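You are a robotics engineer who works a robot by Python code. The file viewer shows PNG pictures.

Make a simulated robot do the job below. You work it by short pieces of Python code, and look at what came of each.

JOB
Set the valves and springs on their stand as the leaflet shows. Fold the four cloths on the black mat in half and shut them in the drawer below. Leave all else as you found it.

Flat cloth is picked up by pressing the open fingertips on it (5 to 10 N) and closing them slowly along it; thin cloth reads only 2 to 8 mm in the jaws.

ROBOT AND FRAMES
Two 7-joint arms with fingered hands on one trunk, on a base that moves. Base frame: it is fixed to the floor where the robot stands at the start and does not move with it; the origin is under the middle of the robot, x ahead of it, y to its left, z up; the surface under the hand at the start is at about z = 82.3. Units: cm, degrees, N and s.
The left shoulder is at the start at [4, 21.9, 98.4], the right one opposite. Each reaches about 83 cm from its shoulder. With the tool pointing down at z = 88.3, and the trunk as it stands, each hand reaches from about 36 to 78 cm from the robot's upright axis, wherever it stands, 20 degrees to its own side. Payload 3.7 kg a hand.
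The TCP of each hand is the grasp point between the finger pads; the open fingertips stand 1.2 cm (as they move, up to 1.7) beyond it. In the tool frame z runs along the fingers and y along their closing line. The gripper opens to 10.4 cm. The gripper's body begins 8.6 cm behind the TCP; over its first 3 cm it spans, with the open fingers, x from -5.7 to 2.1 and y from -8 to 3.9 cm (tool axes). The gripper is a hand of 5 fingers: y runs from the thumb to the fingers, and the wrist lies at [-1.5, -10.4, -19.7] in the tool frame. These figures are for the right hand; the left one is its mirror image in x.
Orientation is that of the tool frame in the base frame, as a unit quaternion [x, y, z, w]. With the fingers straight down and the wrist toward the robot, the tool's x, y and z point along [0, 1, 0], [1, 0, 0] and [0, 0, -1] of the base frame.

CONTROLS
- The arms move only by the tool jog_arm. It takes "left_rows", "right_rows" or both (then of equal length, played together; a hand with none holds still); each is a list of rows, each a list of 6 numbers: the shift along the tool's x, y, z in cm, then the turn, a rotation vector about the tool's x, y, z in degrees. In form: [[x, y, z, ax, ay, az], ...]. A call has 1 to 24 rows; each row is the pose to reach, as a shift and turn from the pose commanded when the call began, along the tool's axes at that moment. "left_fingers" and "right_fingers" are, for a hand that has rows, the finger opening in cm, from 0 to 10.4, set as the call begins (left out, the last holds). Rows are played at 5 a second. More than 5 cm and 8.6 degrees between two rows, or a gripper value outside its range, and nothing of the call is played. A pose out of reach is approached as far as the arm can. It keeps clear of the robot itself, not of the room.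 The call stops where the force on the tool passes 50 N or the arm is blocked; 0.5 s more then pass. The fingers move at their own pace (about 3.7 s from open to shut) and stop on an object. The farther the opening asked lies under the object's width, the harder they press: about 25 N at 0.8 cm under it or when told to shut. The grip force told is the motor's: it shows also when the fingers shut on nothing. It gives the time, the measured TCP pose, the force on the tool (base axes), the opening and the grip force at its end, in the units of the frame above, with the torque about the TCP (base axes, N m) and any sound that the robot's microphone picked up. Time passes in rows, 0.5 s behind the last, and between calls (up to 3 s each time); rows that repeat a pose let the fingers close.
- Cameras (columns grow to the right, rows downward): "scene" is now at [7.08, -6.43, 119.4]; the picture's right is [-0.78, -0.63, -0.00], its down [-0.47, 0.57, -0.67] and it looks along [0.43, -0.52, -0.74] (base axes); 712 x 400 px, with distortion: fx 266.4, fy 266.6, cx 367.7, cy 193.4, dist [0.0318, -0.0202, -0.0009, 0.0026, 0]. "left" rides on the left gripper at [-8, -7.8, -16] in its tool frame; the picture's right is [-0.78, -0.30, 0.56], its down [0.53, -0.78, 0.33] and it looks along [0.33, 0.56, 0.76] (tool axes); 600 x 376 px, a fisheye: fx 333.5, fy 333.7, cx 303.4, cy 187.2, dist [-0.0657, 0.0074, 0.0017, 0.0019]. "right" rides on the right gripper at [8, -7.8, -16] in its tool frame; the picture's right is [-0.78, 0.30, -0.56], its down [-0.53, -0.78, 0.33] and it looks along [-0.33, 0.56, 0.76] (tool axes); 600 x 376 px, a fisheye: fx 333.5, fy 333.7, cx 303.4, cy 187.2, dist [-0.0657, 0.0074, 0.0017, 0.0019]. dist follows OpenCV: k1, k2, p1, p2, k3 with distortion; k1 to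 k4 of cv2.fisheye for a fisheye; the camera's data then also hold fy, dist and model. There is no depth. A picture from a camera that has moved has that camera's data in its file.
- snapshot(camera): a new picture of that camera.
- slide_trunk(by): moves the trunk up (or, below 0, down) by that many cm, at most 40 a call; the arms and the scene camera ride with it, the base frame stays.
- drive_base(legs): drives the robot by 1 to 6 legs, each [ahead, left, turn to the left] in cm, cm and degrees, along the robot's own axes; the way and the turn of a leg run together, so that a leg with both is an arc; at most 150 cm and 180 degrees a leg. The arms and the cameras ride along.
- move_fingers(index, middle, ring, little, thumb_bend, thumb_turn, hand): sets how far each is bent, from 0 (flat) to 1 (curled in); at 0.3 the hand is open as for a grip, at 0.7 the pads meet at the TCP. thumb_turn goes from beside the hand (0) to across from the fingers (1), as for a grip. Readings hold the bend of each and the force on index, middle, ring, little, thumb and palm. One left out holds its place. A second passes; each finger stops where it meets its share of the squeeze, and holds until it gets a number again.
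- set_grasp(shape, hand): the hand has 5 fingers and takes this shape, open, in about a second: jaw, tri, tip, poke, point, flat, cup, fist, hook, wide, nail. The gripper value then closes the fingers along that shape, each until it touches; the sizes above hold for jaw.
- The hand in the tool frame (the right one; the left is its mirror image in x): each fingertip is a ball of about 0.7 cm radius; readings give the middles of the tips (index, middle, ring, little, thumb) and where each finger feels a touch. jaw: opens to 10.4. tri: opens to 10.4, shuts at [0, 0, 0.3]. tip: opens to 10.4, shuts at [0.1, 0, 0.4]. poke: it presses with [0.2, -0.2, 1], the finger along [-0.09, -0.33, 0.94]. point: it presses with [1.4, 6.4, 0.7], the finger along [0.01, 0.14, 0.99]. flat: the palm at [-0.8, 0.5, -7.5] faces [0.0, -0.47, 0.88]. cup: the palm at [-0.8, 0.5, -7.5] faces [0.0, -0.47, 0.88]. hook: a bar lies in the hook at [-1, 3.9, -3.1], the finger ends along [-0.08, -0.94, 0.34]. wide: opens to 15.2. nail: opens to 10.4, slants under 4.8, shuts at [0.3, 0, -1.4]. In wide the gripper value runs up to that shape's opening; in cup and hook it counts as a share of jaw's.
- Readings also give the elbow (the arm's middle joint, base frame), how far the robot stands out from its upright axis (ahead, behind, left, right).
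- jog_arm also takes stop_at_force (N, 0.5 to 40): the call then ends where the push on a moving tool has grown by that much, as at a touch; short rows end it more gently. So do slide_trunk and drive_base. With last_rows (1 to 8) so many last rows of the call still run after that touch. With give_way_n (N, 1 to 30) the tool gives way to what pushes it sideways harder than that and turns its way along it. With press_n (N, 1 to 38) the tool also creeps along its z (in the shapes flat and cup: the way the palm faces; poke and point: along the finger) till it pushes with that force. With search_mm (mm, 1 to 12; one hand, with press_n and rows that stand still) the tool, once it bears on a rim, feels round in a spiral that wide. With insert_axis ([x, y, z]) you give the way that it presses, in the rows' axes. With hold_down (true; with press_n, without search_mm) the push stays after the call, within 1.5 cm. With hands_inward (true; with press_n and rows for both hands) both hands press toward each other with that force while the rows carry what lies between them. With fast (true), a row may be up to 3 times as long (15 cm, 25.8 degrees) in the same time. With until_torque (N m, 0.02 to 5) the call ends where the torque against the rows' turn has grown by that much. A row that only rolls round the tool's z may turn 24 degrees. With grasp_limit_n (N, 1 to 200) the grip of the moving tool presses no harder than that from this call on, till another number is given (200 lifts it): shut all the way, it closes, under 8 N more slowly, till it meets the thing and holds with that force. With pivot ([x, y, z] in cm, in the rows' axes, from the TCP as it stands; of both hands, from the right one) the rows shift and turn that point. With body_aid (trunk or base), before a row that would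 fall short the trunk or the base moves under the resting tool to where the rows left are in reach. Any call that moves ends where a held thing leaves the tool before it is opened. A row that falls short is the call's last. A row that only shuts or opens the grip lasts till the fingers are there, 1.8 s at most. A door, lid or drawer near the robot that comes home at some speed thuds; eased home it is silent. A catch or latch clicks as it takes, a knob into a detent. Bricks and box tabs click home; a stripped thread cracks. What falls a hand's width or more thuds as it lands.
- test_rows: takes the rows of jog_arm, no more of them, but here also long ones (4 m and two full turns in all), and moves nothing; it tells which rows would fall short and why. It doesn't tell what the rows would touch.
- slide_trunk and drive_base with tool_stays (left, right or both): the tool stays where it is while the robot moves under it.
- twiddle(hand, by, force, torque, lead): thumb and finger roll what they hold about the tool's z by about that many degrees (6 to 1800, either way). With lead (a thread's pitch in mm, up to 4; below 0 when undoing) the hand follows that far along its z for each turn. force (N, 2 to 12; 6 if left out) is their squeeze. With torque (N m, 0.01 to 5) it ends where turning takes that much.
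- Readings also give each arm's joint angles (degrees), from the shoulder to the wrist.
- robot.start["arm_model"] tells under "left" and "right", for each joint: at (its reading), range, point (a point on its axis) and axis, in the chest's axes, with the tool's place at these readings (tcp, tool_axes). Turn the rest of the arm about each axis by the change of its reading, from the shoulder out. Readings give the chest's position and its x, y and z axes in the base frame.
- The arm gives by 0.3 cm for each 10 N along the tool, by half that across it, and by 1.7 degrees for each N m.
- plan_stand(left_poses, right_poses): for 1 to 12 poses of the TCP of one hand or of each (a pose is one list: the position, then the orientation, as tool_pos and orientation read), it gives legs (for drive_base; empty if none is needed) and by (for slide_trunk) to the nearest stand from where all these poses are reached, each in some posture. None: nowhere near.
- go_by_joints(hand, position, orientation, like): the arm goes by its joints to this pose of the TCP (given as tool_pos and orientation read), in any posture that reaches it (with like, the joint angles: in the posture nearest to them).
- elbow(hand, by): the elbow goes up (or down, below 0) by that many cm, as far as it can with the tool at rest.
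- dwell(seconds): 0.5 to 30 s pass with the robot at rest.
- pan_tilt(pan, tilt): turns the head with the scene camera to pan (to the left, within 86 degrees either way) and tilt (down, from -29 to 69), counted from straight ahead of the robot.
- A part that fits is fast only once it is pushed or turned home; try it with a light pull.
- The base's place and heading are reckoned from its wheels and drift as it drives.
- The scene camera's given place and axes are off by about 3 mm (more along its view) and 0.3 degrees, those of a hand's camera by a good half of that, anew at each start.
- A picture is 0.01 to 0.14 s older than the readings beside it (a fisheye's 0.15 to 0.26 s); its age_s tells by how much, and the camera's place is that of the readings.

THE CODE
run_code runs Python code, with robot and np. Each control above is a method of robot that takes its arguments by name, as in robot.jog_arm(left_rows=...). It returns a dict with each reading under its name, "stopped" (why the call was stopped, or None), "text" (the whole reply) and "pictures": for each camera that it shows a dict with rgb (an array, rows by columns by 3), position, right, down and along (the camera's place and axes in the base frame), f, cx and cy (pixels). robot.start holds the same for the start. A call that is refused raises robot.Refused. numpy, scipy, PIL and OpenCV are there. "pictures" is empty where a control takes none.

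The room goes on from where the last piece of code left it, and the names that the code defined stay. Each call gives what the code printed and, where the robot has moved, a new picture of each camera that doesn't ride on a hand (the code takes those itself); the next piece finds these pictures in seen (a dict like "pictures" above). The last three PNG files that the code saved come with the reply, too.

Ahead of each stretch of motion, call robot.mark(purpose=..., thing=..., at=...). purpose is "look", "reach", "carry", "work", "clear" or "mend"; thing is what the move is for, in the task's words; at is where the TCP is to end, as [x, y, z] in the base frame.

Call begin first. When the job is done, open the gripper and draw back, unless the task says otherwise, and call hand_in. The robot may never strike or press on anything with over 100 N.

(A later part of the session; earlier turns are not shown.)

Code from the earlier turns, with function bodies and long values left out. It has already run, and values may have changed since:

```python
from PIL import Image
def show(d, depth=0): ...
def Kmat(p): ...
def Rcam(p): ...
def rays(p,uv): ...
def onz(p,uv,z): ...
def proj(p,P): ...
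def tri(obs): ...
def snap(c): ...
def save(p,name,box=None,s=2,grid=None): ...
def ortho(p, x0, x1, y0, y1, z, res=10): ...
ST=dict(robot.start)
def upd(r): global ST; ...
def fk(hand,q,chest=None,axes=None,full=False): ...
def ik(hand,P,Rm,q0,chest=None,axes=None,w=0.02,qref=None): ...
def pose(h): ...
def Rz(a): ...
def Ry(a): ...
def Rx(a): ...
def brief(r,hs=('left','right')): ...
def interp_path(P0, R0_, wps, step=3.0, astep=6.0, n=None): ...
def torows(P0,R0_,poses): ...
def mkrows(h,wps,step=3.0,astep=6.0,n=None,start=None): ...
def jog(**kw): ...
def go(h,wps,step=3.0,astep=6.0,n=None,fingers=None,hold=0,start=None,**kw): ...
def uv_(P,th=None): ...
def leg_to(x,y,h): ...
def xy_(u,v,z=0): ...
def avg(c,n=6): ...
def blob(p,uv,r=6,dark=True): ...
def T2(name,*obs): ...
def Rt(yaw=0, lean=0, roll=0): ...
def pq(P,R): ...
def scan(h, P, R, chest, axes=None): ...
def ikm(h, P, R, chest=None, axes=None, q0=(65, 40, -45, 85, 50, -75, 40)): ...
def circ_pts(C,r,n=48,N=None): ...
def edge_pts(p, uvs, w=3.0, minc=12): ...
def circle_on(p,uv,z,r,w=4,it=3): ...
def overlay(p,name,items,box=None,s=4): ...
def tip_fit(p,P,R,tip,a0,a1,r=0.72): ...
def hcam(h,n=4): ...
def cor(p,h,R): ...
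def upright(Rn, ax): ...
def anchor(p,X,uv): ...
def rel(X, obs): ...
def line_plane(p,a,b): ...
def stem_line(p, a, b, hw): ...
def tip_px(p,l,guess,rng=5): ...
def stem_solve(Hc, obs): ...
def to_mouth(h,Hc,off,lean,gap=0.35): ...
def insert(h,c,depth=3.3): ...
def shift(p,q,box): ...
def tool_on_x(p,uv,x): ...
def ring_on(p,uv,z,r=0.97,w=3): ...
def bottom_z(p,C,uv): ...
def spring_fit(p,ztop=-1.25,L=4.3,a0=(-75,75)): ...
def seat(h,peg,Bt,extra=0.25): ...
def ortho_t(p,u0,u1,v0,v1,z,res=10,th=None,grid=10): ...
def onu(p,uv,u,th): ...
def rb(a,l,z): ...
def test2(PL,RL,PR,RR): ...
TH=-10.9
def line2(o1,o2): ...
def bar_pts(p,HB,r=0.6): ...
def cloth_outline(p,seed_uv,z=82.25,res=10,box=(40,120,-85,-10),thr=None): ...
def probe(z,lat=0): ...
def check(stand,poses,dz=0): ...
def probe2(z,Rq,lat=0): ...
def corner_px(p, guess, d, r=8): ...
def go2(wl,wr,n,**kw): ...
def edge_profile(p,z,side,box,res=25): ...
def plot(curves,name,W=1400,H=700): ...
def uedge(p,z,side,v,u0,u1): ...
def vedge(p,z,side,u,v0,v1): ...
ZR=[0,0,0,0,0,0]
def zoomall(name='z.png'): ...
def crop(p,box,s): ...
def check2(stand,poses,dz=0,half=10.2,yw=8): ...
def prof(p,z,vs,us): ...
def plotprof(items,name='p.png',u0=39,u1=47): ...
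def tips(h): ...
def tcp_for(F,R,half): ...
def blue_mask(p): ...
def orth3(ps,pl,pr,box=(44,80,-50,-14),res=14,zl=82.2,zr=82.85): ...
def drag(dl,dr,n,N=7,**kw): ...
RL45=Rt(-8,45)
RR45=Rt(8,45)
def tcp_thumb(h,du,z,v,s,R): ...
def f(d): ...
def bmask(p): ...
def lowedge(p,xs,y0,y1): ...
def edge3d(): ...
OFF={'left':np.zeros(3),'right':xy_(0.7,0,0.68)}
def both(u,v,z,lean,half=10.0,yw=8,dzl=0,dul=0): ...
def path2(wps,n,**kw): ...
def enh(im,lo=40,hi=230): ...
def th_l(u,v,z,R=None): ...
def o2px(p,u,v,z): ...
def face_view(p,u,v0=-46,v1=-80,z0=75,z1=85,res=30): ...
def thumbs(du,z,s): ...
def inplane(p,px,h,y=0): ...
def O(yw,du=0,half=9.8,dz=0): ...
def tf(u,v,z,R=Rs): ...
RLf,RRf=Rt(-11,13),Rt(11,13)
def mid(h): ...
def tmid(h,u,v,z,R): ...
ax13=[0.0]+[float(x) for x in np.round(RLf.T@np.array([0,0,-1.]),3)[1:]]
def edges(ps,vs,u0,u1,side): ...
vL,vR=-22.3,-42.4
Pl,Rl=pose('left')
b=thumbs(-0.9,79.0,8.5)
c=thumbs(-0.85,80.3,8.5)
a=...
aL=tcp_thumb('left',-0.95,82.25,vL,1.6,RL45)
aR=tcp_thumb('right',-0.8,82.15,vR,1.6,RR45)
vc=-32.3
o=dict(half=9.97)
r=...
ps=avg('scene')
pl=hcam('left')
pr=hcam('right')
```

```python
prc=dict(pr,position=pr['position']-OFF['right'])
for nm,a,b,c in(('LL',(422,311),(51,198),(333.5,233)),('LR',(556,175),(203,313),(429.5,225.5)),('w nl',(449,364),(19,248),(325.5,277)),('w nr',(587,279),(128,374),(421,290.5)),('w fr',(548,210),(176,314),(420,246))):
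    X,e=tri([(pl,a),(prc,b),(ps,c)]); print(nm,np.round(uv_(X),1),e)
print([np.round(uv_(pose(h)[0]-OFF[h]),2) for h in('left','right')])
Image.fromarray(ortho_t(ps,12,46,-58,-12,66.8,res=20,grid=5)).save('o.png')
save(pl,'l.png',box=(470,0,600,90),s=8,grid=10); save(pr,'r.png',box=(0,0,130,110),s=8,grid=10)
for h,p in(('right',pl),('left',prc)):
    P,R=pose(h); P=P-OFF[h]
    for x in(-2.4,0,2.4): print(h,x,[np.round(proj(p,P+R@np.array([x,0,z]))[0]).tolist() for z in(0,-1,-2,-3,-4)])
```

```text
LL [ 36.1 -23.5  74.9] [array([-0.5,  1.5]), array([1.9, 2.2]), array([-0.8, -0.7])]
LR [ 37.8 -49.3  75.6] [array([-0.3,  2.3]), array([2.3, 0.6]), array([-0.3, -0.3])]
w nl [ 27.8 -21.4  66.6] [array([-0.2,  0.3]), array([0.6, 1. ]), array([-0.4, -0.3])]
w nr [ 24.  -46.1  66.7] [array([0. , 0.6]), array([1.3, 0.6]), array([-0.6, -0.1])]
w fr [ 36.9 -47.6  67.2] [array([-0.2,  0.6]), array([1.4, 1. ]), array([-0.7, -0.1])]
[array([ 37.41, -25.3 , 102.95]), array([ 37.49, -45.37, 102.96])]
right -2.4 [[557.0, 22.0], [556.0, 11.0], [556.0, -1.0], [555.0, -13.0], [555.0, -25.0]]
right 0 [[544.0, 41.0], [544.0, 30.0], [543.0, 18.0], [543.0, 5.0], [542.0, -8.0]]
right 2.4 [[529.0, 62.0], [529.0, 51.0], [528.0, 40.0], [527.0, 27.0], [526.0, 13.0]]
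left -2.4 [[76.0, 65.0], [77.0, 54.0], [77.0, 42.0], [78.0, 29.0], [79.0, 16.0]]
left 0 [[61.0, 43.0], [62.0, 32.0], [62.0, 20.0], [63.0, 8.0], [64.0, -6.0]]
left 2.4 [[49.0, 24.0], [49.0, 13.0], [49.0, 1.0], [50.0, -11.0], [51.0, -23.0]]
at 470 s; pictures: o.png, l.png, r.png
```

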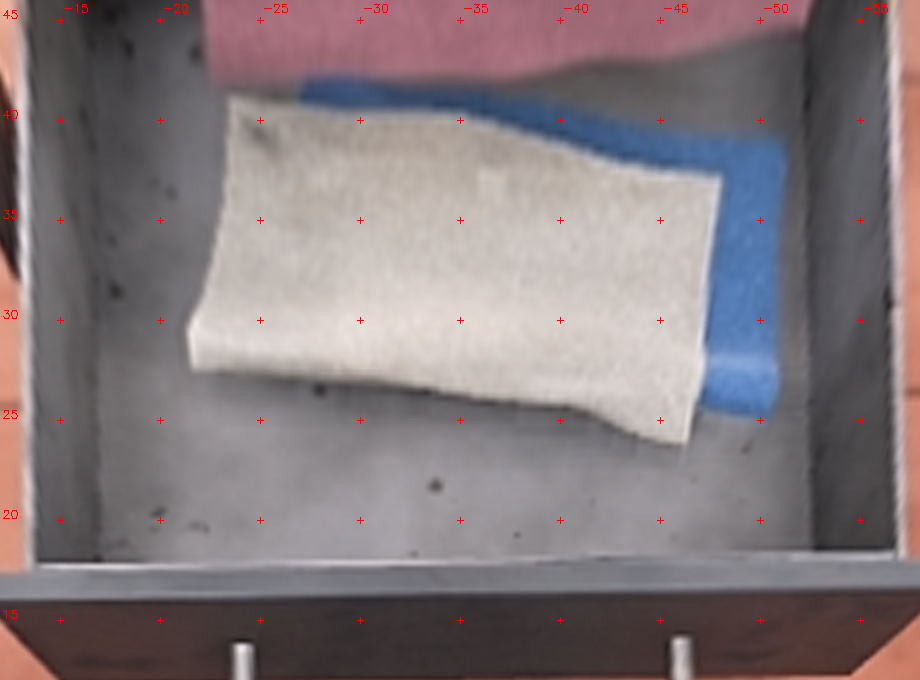

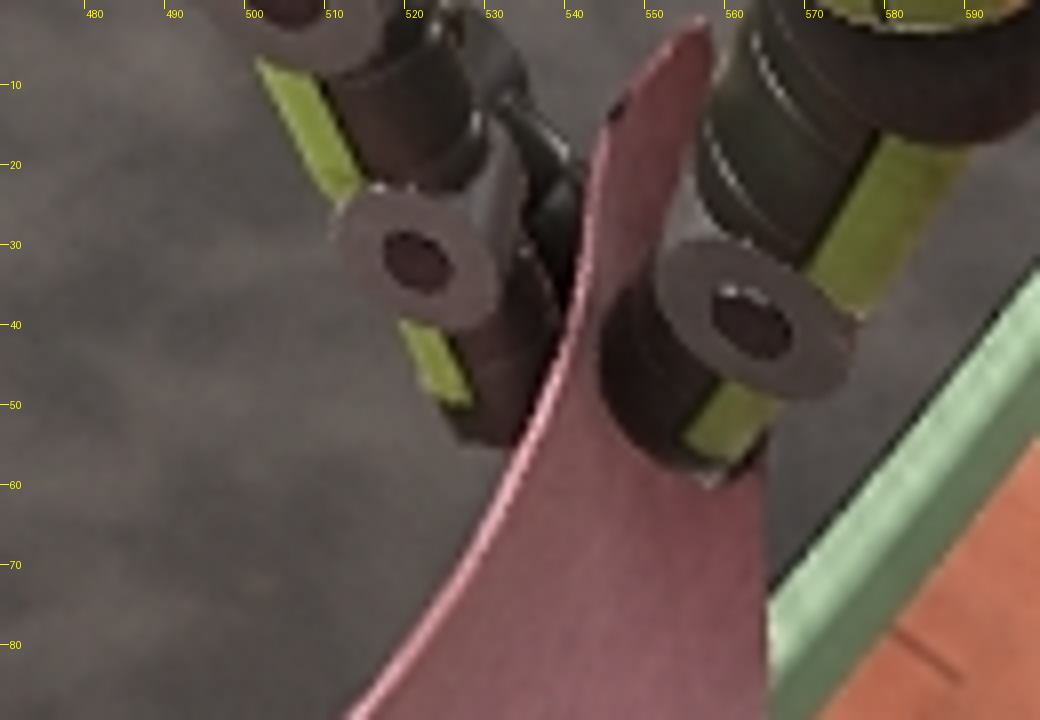

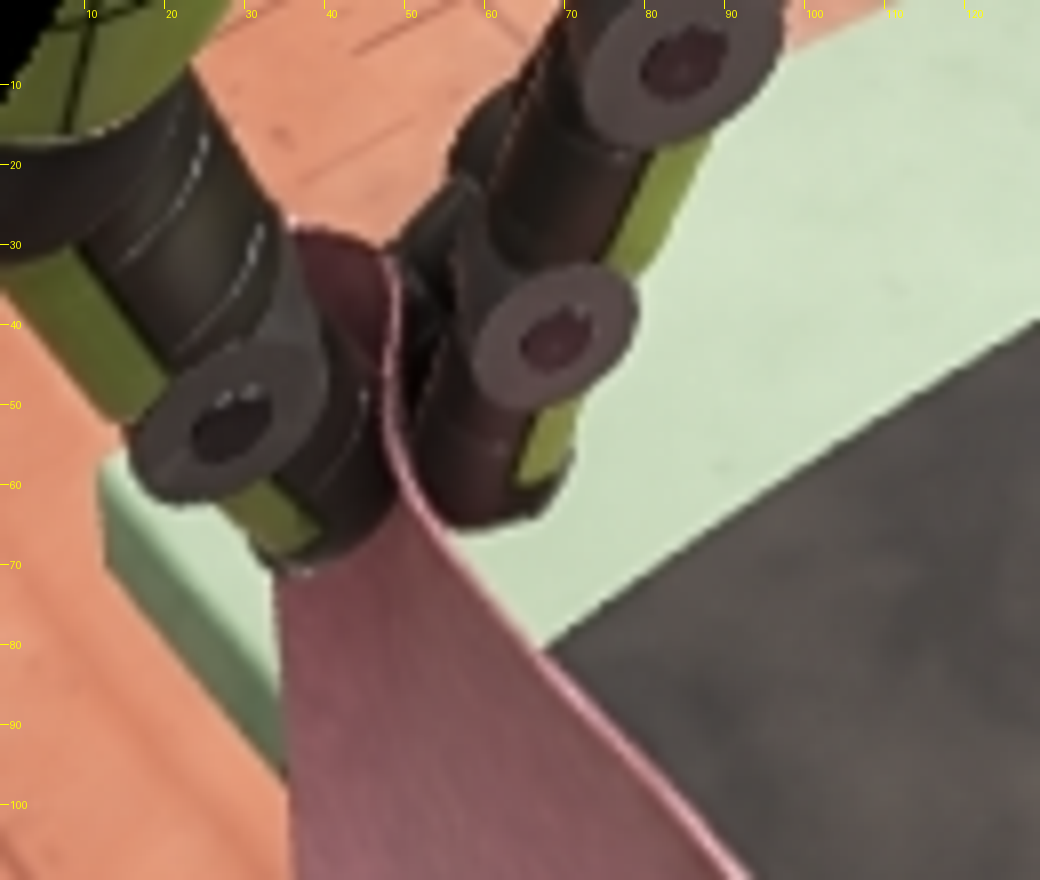

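```python
vc=-34.9; o=dict(half=9.97,dz=-0.4)
robot.mark(purpose='work',thing='pink cloth',at=[float(x) for x in xy_(20.3,vc+10,79.6)])
kw=path2([(38.2,vc,97,3,o),(38.0,vc,94.2,2,o),(34.3,vc,92.4,1,o),(28.8,vc,89.6,0,o),(23.8,vc,84.9,0,o),(20.5,vc,79.6,0,dict(half=9.97,yw=9))],[4,3,3,4,4,4])
t=robot.test_rows(**kw); print(t['text'][:200])
if t['text'].startswith('every'):
    r=jog(**kw)
    ps=avg('scene'); pl=hcam('left'); pr=hcam('right'); prc=dict(pr,position=pr['position']-OFF['right'])
    save(pl,'l.png',s=2,grid=20); save(pr,'r.png',s=2,grid=20)
    Image.fromarray(np.hstack([ortho_t(p,18,46,-56,-14,z,res=14,grid=5) for p,z in((prc,67.2),(pl,67.2))])).save('o.png')
```

```text
every row is in reach
left fingertips at the last pose, as now bent (base frame): [[15.2, -29.0, 79.2], [15.6, -27.4, 79.2], [16.0, -25.8, 86.1], [16.2, -24.6, 86.6], [14.2, -27.9, 79.3]]
right finger
t 474.4 stopped None
  left [15.48, -28.31, 79.58] [0.818, 0.576, 0.002, 0.0] F [0.1, 0.0, 0.2] T [-0.01, 0.06, 0.01] open 0.0 grip 7.1 ff [0.1, 0.0, 0.1, 0.1, 0.0, 0.0] q [41.0, 34.8, -66.4, 132.4, 18.8, -96.0, 66.5] elb [6.41, 4.82, 91.1]
  right [12.26, -48.11, 80.37] [0.72, 0.694, -0.002, 0.002] F [0.1, 0.1, -0.2] T [0.01, 0.0, -0.01] open 0.0 grip 7.7 ff [0.0, 0.0, 0.0, 0.1, 0.0, 0.0] q [41.4, 44.4, -63.2, 134.8, 24.5, -90.0, 64.3] elb [-11.11, -74.69, 93.71]
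  > left joints allow a turn about the tool's z of: [250.0, -20.0]
  > right joints allow a turn about the tool's z of: [30.0, -240.0]
at 475 s; pictures: scene, l.png, r.png, o.png
```

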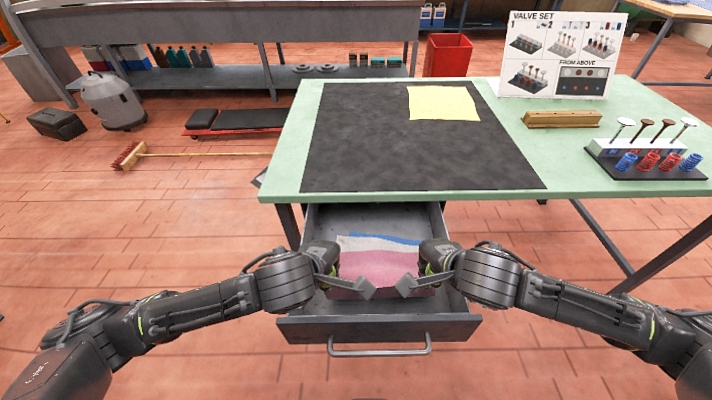

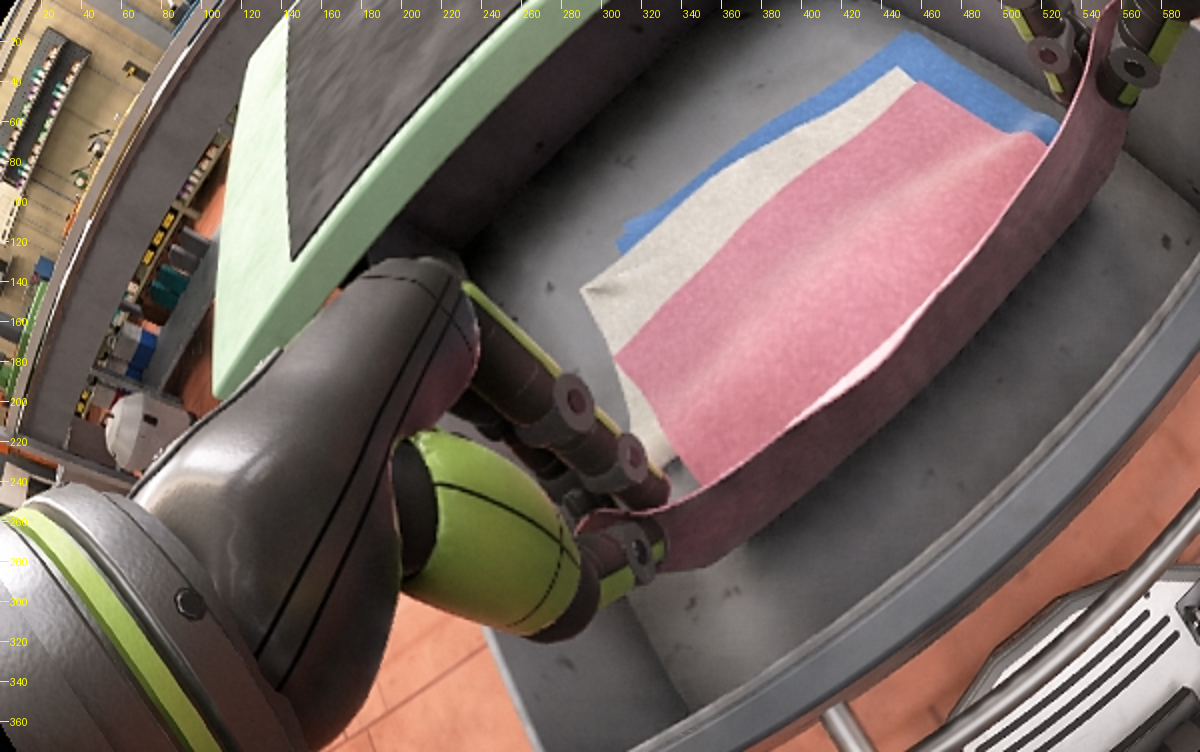

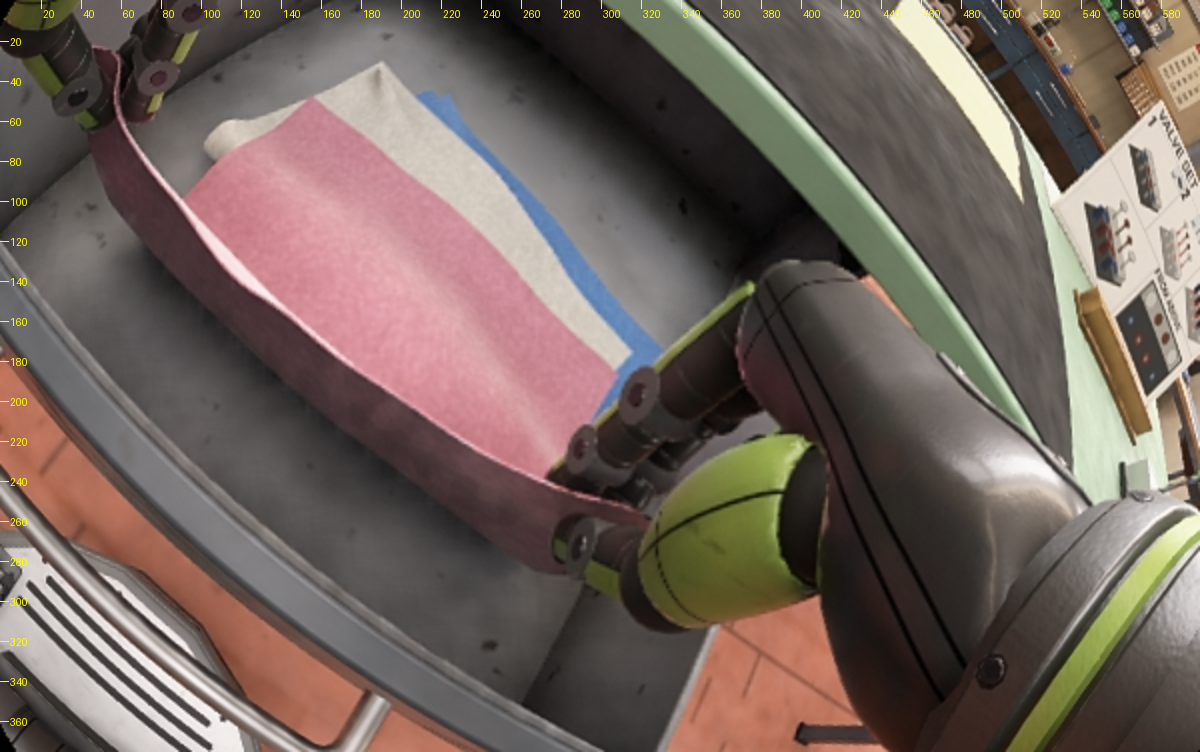

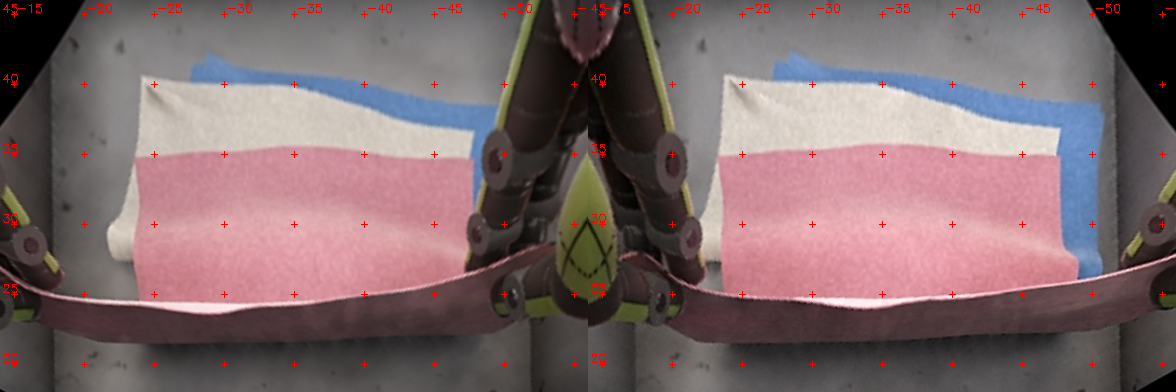

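```python
vc=-35.4
def O(yw,du=0,half=9.97,dz=0): return dict(half=half,yw=yw,du=du,dz=dz)
robot.mark(purpose='work',thing='pink cloth',at=[float(x) for x in xy_(34.5,vc+9.97,69.6)])
kw=path2([(21.2,-35.1,77.2,-2,O(10)),(24,vc,75.2,-5,O(11)),(27.7,vc,73.3,-8,O(12)),(31.5,vc,71.3,-10,O(13,dz=0.2)),(34.5,vc,69.7,-11,O(13,-0.2,dz=0.4))],[2,3,4,4,4])
t=robot.test_rows(**kw); print(t['text'][:60])
r=jog(**kw)
ps=avg('scene'); pl=hcam('left'); pr=hcam('right')
save(pl,'l.png',s=2,grid=20); save(pr,'r.png',s=2,grid=20)
prc=dict(pr,position=pr['position']-OFF['right'])
Image.fromarray(np.hstack([ortho_t(p,18,46,-56,-14,z,res=14,grid=5) for p,z in((prc,67.3),(pl,67.3))])).save('o.png')
```

```text
every row is in reach
left fingertips at the last pose, as n
t 478.4 stopped None
  left [29.23, -31.54, 69.44] [0.835, 0.541, -0.051, -0.081] F [0.2, -0.1, 0.2] T [-0.03, 0.06, 0.01] open 0.0 grip 7.4 ff [0.0, 0.0, 0.0, 0.1, 0.1, 0.0] q [48.0, 23.3, -65.5, 85.4, 34.2, -71.4, 43.1] elb [9.61, -1.71, 91.71]
  right [25.88, -51.15, 70.51] [0.69, 0.718, -0.068, -0.069] F [0.1, 0.5, 0.1] T [-0.03, 0.01, -0.01] open 0.0 grip 7.3 ff [0.0, 0.1, 0.1, 0.0, 0.0, 0.0] q [48.1, 30.8, -63.4, 88.3, 39.3, -69.5, 38.3] elb [-4.91, -69.6, 92.89]
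  > left joints allow a turn about the tool's z of: [90.0, -100.0]
  > right joints allow a turn about the tool's z of: [110.0, -90.0]
at 478 s; pictures: scene, l.png, r.png, o.png
```

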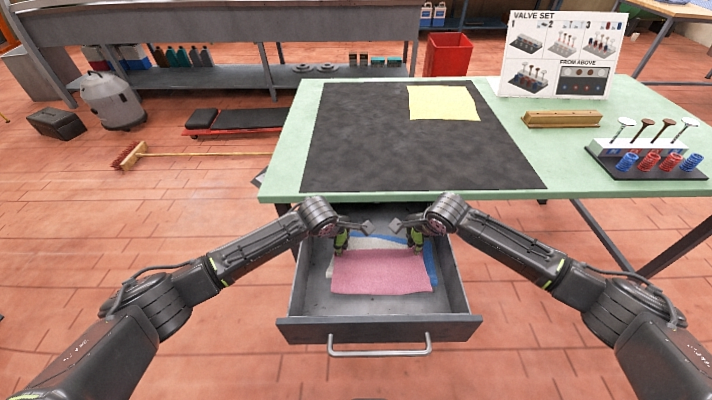

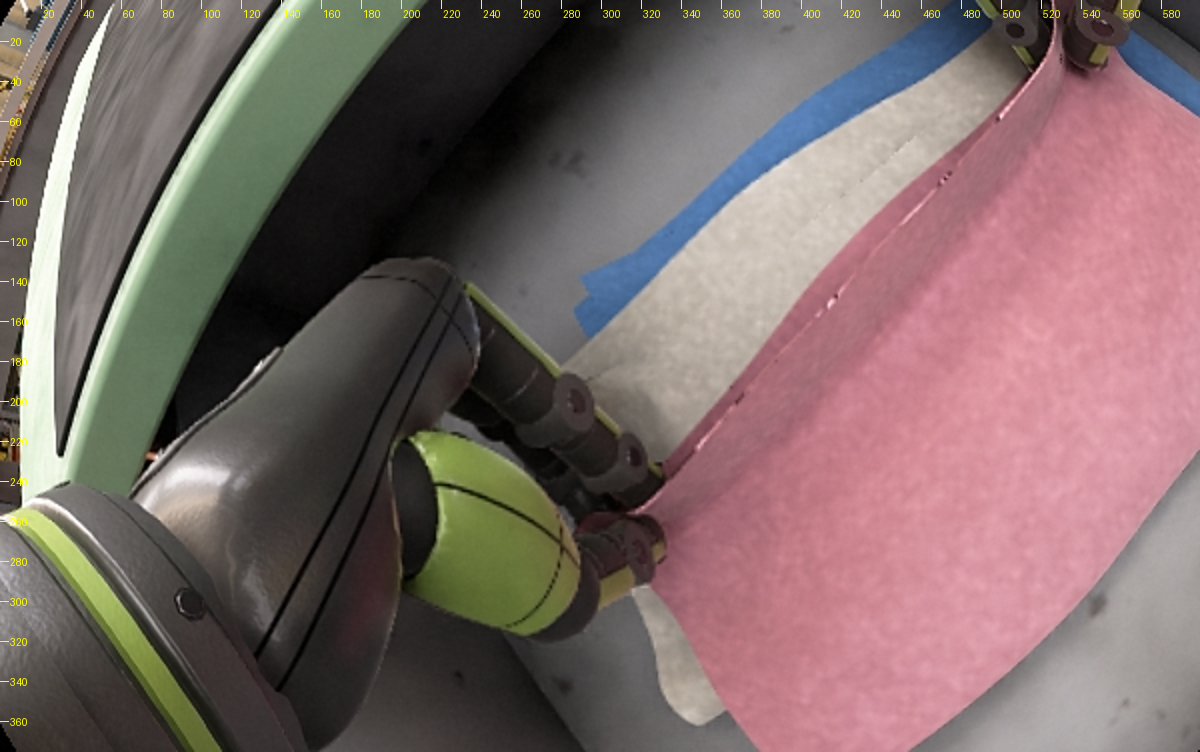

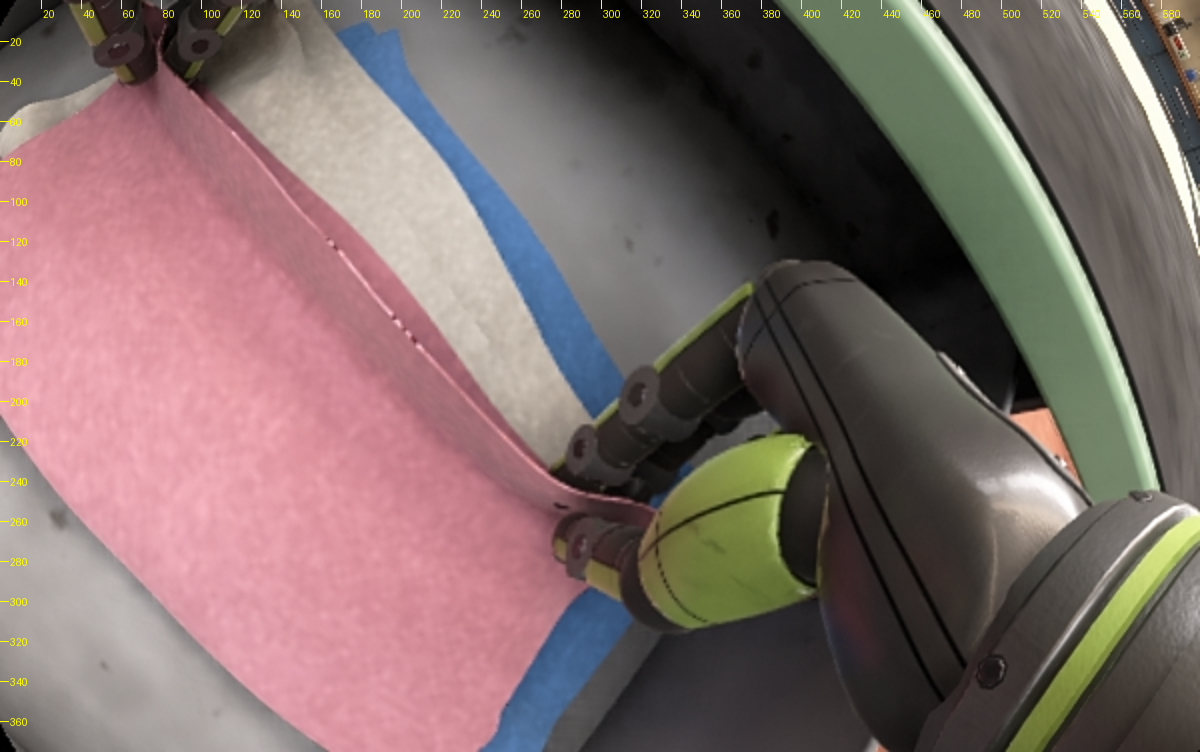

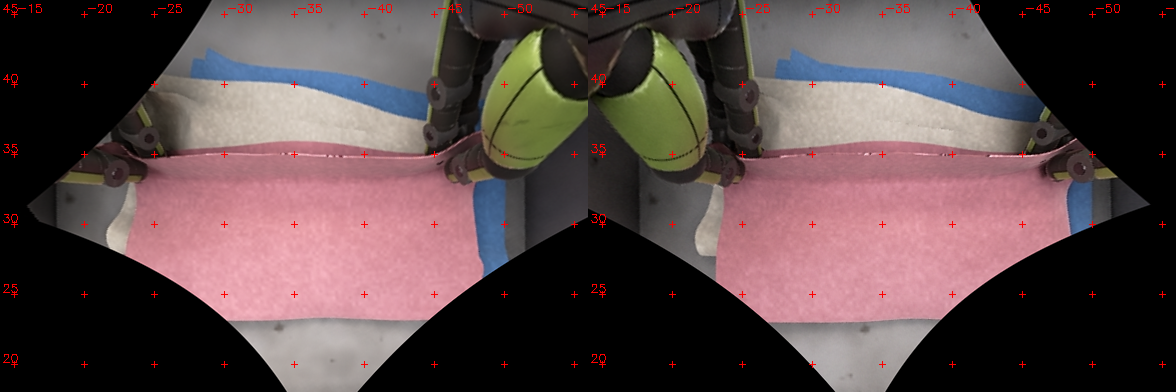

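```python
robot.mark(purpose='clear',thing='pink cloth',at=[float(x) for x in xy_(35,vc+10,74)])
kw=path2([(35.2,vc,69.9,-8,O(13,-0.1,dz=0.4)),(36.0,vc,70.4,-5,O(13,0.0,dz=0.4)),(36.0,vc,71.6,-3,O(12,0,dz=0.2)),(34.8,vc,74.5,0,O(11,0))],[3,4,2,3])
r=jog(left_fingers=4.0,right_fingers=4.0,**kw)
ps=avg('scene'); pl=hcam('left'); pr=hcam('right')
save(pl,'l.png',s=2,grid=20); save(pr,'r.png',s=2,grid=20)
prc=dict(pr,position=pr['position']-OFF['right'])
Image.fromarray(np.hstack([ortho_t(p,18,46,-56,-14,z,res=14,grid=5) for p,z in((prc,67.3),(pl,67.3))])).save('o.png')
```

```text
t 481.3 stopped None
  left [29.33, -31.52, 74.55] [0.828, 0.561, 0.0, -0.001] F [0.2, 0.0, 0.1] T [-0.01, 0.04, 0.01] open 3.87 grip 0.0 ff [0.0, 0.0, 0.1, 0.1, 0.1, 0.0] q [47.1, 28.0, -64.4, 99.1, 24.9, -73.2, 52.1] elb [9.1, 0.91, 91.99]
  right [26.22, -51.28, 75.09] [0.708, 0.706, -0.004, 0.0] F [-0.1, -0.1, -0.3] T [0.03, -0.04, 0.0] open 3.96 grip 0.0 ff [0.1, 0.0, 0.0, 0.0, 0.0, 0.0] q [46.9, 35.5, -61.9, 100.6, 30.1, -69.5, 47.4] elb [-6.58, -71.6, 93.4]
  > left joints allow a turn about the tool's z of: [140.0, -70.0]
  > right joints allow a turn about the tool's z of: [160.0, -140.0]
at 481 s; pictures: scene, l.png, r.png, o.png
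```

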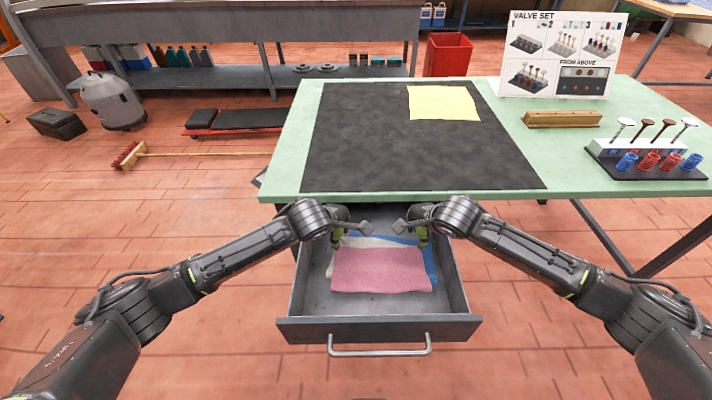

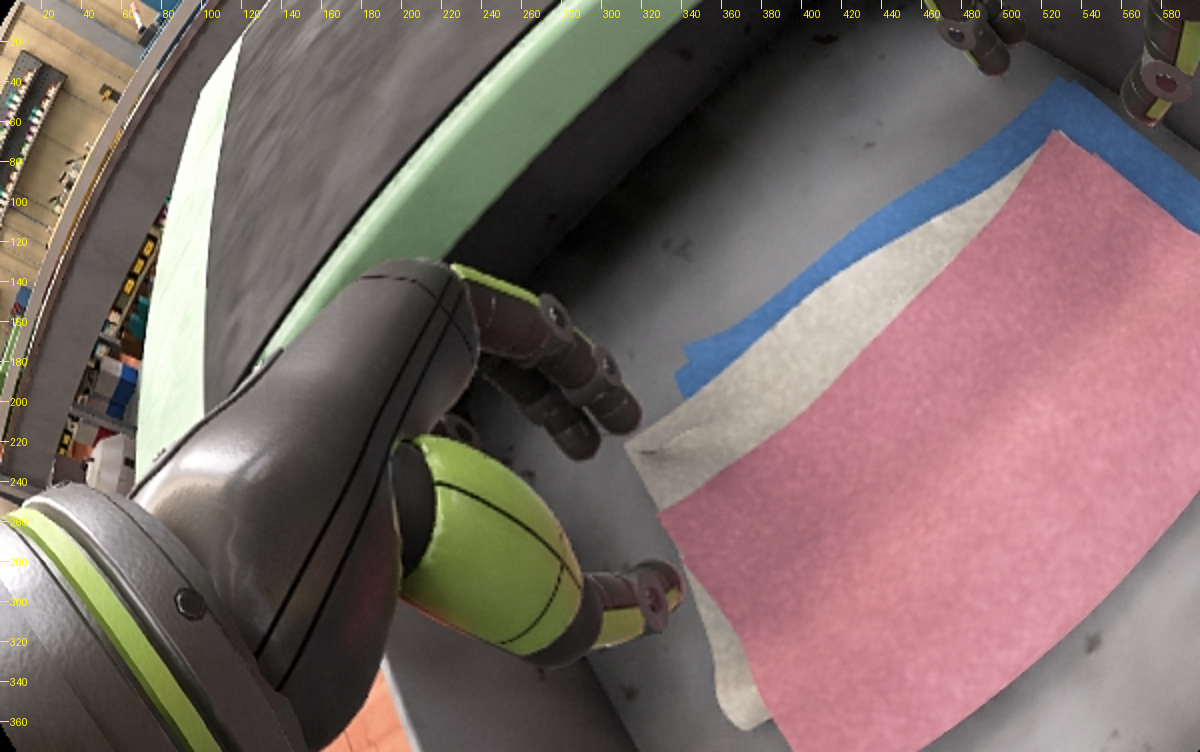

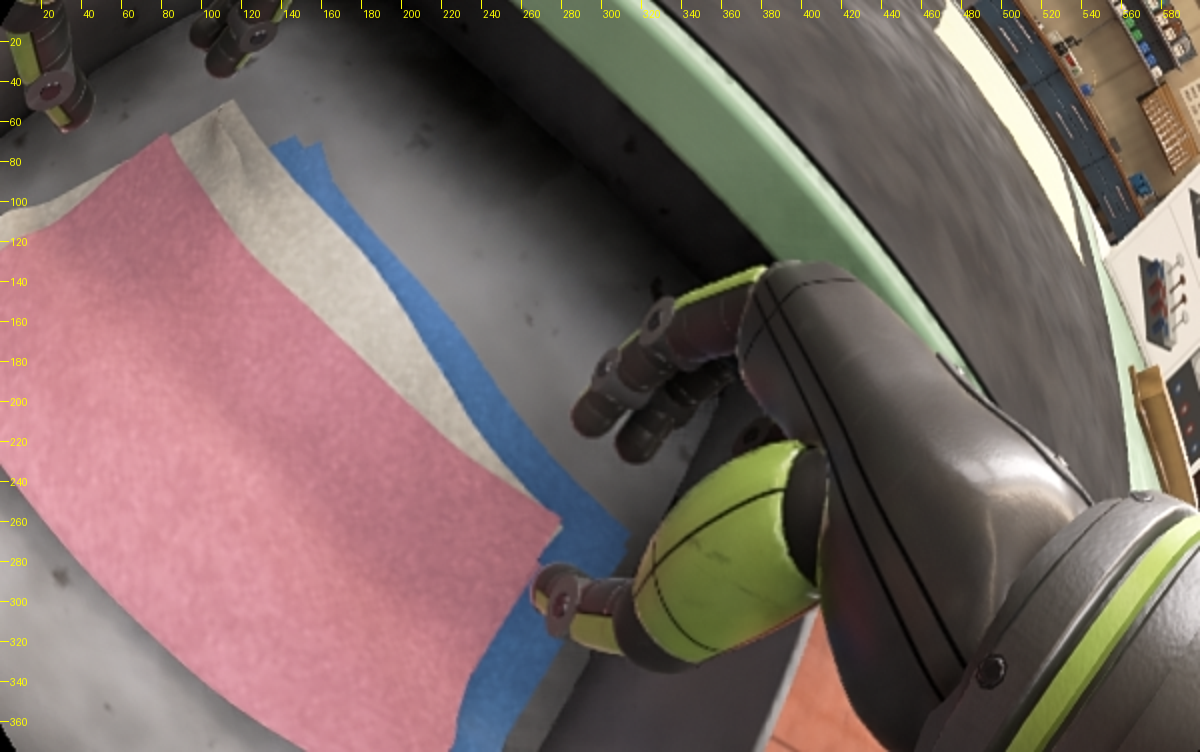

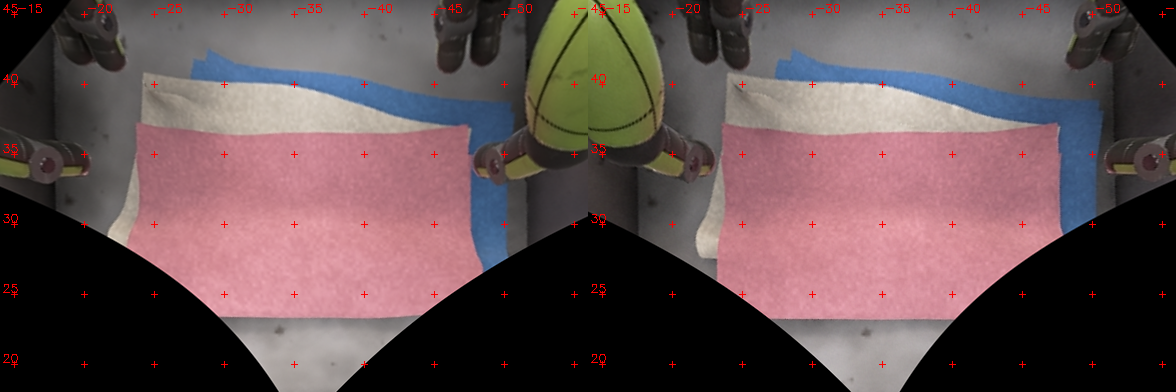

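```python
vb=-32.5; vc=vb+0.3
robot.mark(purpose='reach',thing='yellow cloth',at=[float(x) for x in xy_(47,vc+9.6,85)])
kw=path2([(34,-34.8,79.5,2,O(10,half=10)),(35.5,-34,84.8,5,O(10,half=9.8)),(40.5,-33,86.8,8,O(11,half=9.6)),(47,vc,85.2,10,O(11,half=9.5))],[2,3,2,3])
r=jog(**kw)
r=upd(robot.set_grasp(shape='flat',hand='left')); r=upd(robot.set_grasp(shape='flat',hand='right'))
tgt=xy_(4.0,-61.7)
leg=leg_to(tgt[0],tgt[1],TH); print(leg)
robot.mark(purpose='reach',thing='yellow cloth',at=[float(x) for x in xy_(68.5,-52,85.2)])
r=upd(robot.drive_base(legs=[leg])); brief(r)
print(uv_(np.r_[ST['robot x, y, heading'][:2],0]),ST['robot x, y, heading'])
print(mid('left'),mid('right'))
ps=avg('scene'); pl=hcam('left'); pr=hcam('right')
orth3(ps,pl,pr,box=(72,94,-80,-42),res=20)
ps_y0=ps
```

```text
t 483.8 stopped None
  left [41.92, -31.13, 85.17] [0.826, 0.556, 0.046, 0.075] F [0.5, -0.4, 0.7] T [0.07, 0.12, 0.0] open 3.9 grip 0.1 ff [0.0, 0.0, 0.1, 0.0, 0.1, 0.1] q [60.2, 26.1, -58.5, 84.4, 32.5, -64.8, 39.9] elb [13.0, -0.81, 97.4]
  right [38.98, -49.9, 86.0] [0.702, 0.707, 0.062, 0.06] F [-0.5, -0.2, -0.4] T [0.04, -0.11, 0.01] open 3.96 grip 0.1 ff [0.0, 0.0, 0.0, 0.0, 0.0, 0.0] q [62.1, 23.8, -58.9, 82.0, 33.0, -65.3, 39.3] elb [0.89, -67.2, 98.0]
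  > left joints allow a turn about the tool's z of: [90.0, -110.0]
  > right joints allow a turn about the tool's z of: [100.0, -90.0]
[21.45, -29.18, 0.2]
t 488.5 stopped None
  left [57.42, -63.22, 85.2] [0.824, 0.56, 0.048, 0.075] F [0.3, 0.4, 0.6] T [-0.03, 0.09, -0.02] open 9.6 grip 0.0 ff [0.0, 0.1, 0.1, 0.0, 0.0, 0.1] q [60.2, 26.1, -58.5, 84.6, 32.4, -64.8, 40.1] elb [28.32, -33.0, 97.38]
  right [54.6, -81.95, 86.0] [0.7, 0.709, 0.063, 0.061] F [-0.6, -0.2, -0.4] T [0.05, -0.1, 0.0] open 9.6 grip 0.1 ff [0.1, 0.0, 0.0, 0.0, 0.0, 0.0] q [62.0, 23.9, -58.9, 82.1, 32.9, -65.2, 39.4] elb [16.61, -99.5, 98.0]
[  4.2  -61.74   0.  ] [-7.55, -61.42, -10.7]
[[77.07, -54.02, 89.36], [78.5, -52.09, 88.95], [78.03, -49.77, 89.26]] [[77.69, -67.28, 90.27], [79.21, -69.1, 89.79], [78.77, -71.45, 90.09]]
at 488 s; pictures: scene, o.png
```

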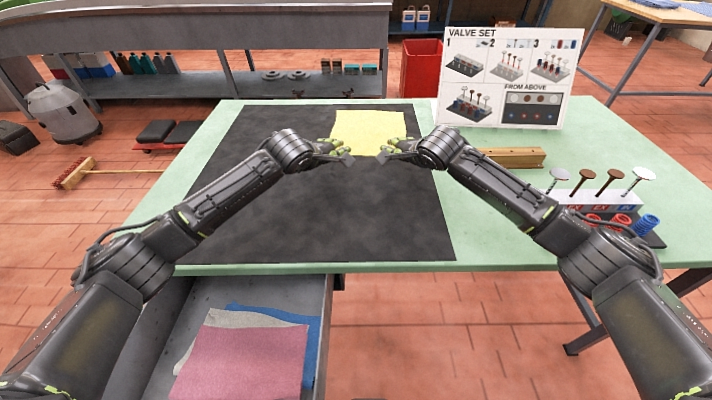

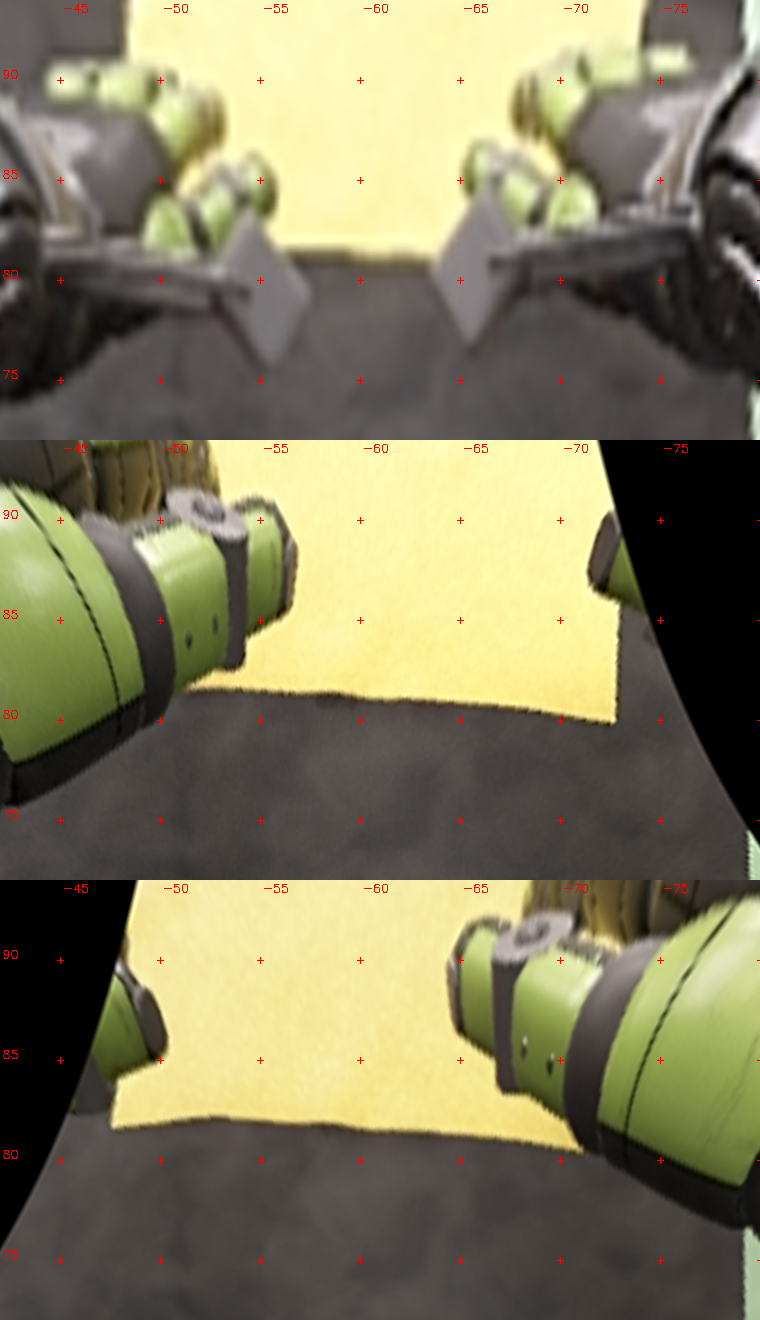

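```python
TL=tmid('left',87.0,-52.0,83.2,RLf); TR=tmid('right',86.2,-68.8,83.9,RRf); print(uv_(TL),uv_(TR))
robot.mark(purpose='reach',thing='yellow cloth',at=[float(x) for x in TL])
r=go2([(TL+xy_(-1.0,0,2.0),RLf),(TL,RLf)],[(TR+xy_(-1.0,0,2.0),RRf),(TR,RRf)],[4,3])
print(mid('left'),mid('right'))
robot.mark(purpose='work',thing='yellow cloth',at=[float(x) for x in TL+xy_(-18,0,-0.9)])
r=jog(left_rows=[ZR]*7,right_rows=[ZR]*7,press_n=7,insert_axis=ax13)
print(mid('left'),mid('right'))
fl,fr=mid('left')[1],mid('right')[1]
if abs(fl[2]-82.66)<0.6 and abs(fr[2]-83.36)<0.6:
    r=drag((-12.2,0),(-10.9,0),24)
    print(mid('left'),mid('right'))
pl=hcam('left'); pr=hcam('right'); ps=avg('scene')
print('far0',edges(ps_y0,(-52,-57,-62,-67,-72),105,113,'far'))
print('far',edges(ps,(-51,-56,-61,-66,-71),92,104,'far'),'near',edges(ps,(-58,-60,-62),66,74,'near'))
save(ps,'s.png',box=(280,100,460,220),s=7,grid=10); save(pr,'r.png',s=1.5)
```

```text
[ 77.04 -51.18  78.99] [ 76.24 -69.62  79.69]
t 490.3 stopped None
  left [65.95, -64.89, 78.97] [0.823, 0.556, 0.061, 0.093] F [0.3, 0.4, 0.2] T [-0.05, 0.04, -0.03] open 9.6 grip 0.1 ff [0.0, 0.0, 0.1, 0.1, 0.0, 0.0] q [62.5, 13.1, -58.8, 50.2, 33.8, -43.1, 27.5] elb [29.29, -40.19, 97.4]
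  right [61.74, -82.76, 79.7] [0.703, 0.702, 0.079, 0.078] F [-0.4, -0.2, -0.5] T [0.05, -0.1, 0.02] open 9.6 grip 0.1 ff [0.0, 0.0, 0.0, 0.1, 0.0, 0.0] q [62.2, 12.9, -59.6, 54.1, 30.4, -46.3, 32.4] elb [19.2, -94.0, 97.3]
  > left joints allow a turn about the tool's z of: [20.0, -60.0]
  > right joints allow a turn about the tool's z of: [60.0, -40.0]
[[85.55, -54.07, 83.54], [87.01, -52.14, 83.18], [86.54, -49.82, 83.45]] [[84.69, -66.89, 84.38], [86.2, -68.73, 83.96], [85.71, -71.07, 84.22]]
t 492.2 stopped None
  left [66.01, -64.86, 78.0] [0.822, 0.556, 0.068, 0.101] F [-0.9, 0.6, 4.7] T [-0.14, -0.44, 0.02] open 9.6 grip 0.1 ff [0.1, 0.3, 0.1, 0.0, 0.0, 0.0] q [61.4, 12.6, -58.8, 48.6, 32.4, -40.3, 27.9] elb [29.11, -40.5, 96.91]
  right [61.77, -82.75, 78.47] [0.702, 0.702, 0.088, 0.088] F [-2.7, -0.1, 5.7] T [-0.05, -0.79, -0.04] open 0.0 grip 0.0 ff [0.0, 0.1, 0.0, 0.0, 0.0, 0.0] q [60.8, 12.3, -59.5, 52.5, 28.3, -43.1, 33.1] elb [18.9, -93.7, 96.6]
  > left_mean force: [-0.41, 0.38, 2.71]
  > right_mean force: [-1.31, -0.28, 2.3]
  > left joints allow a turn about the tool's z of: [20.0, -50.0]
  > right joints allow a turn about the tool's z of: [60.0, -20.0]
[[85.51, -54.01, 82.75], [87.05, -52.02, 82.65], [86.48, -49.61, 82.71]] [[84.68, -66.76, 83.29], [86.29, -68.79, 83.3], [85.62, -71.06, 83.24]]
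t 497.5 stopped None
  left [54.25, -62.53, 78.14] [0.822, 0.556, 0.068, 0.103] F [5.0, -1.0, 6.9] T [-0.16, -0.38, -0.01] open 9.6 grip 0.0 ff [0.0, 0.7, 0.0, 0.0, 0.1, 0.0] q [46.6, 27.9, -56.4, 90.5, 18.6, -58.0, 44.9] elb [24.4, -31.29, 92.01]
  right [51.32, -80.77, 78.57] [0.702, 0.701, 0.088, 0.089] F [4.0, -0.9, 6.8] T [0.0, -0.65, 0.01] open 9.6 grip 0.1 ff [0.1, 1.2, 0.0, 0.0, 0.1, 0.0] q [48.3, 25.1, -57.9, 88.8, 16.8, -59.6, 46.9] elb [12.61, -99.41, 92.2]
  > left_touch: [-, [1.02, 10.39, -1.3], -, -, -]
  > right_touch: [-, [-1.05, 10.5, -1.36], -, -, -]
  > left joints allow a turn about the tool's z of: [110.0, -130.0]
  > right joints allow a turn about the tool's z of: [120.0, -110.0]
[[73.51, -53.93, 82.92], [74.91, -52.03, 82.6], [74.4, -49.65, 82.86]] [[74.01, -66.81, 83.61], [75.45, -68.92, 83.1], [74.9, -71.18, 83.29]]
far0 [110.14, 110.1, 110.18, 109.34, 108.58]
far [98.86, 99.3, 99.58, 99.07, 98.74] near [71.26, 71.02, 70.91]
at 497 s; pictures: scene, s.png, r.png
```

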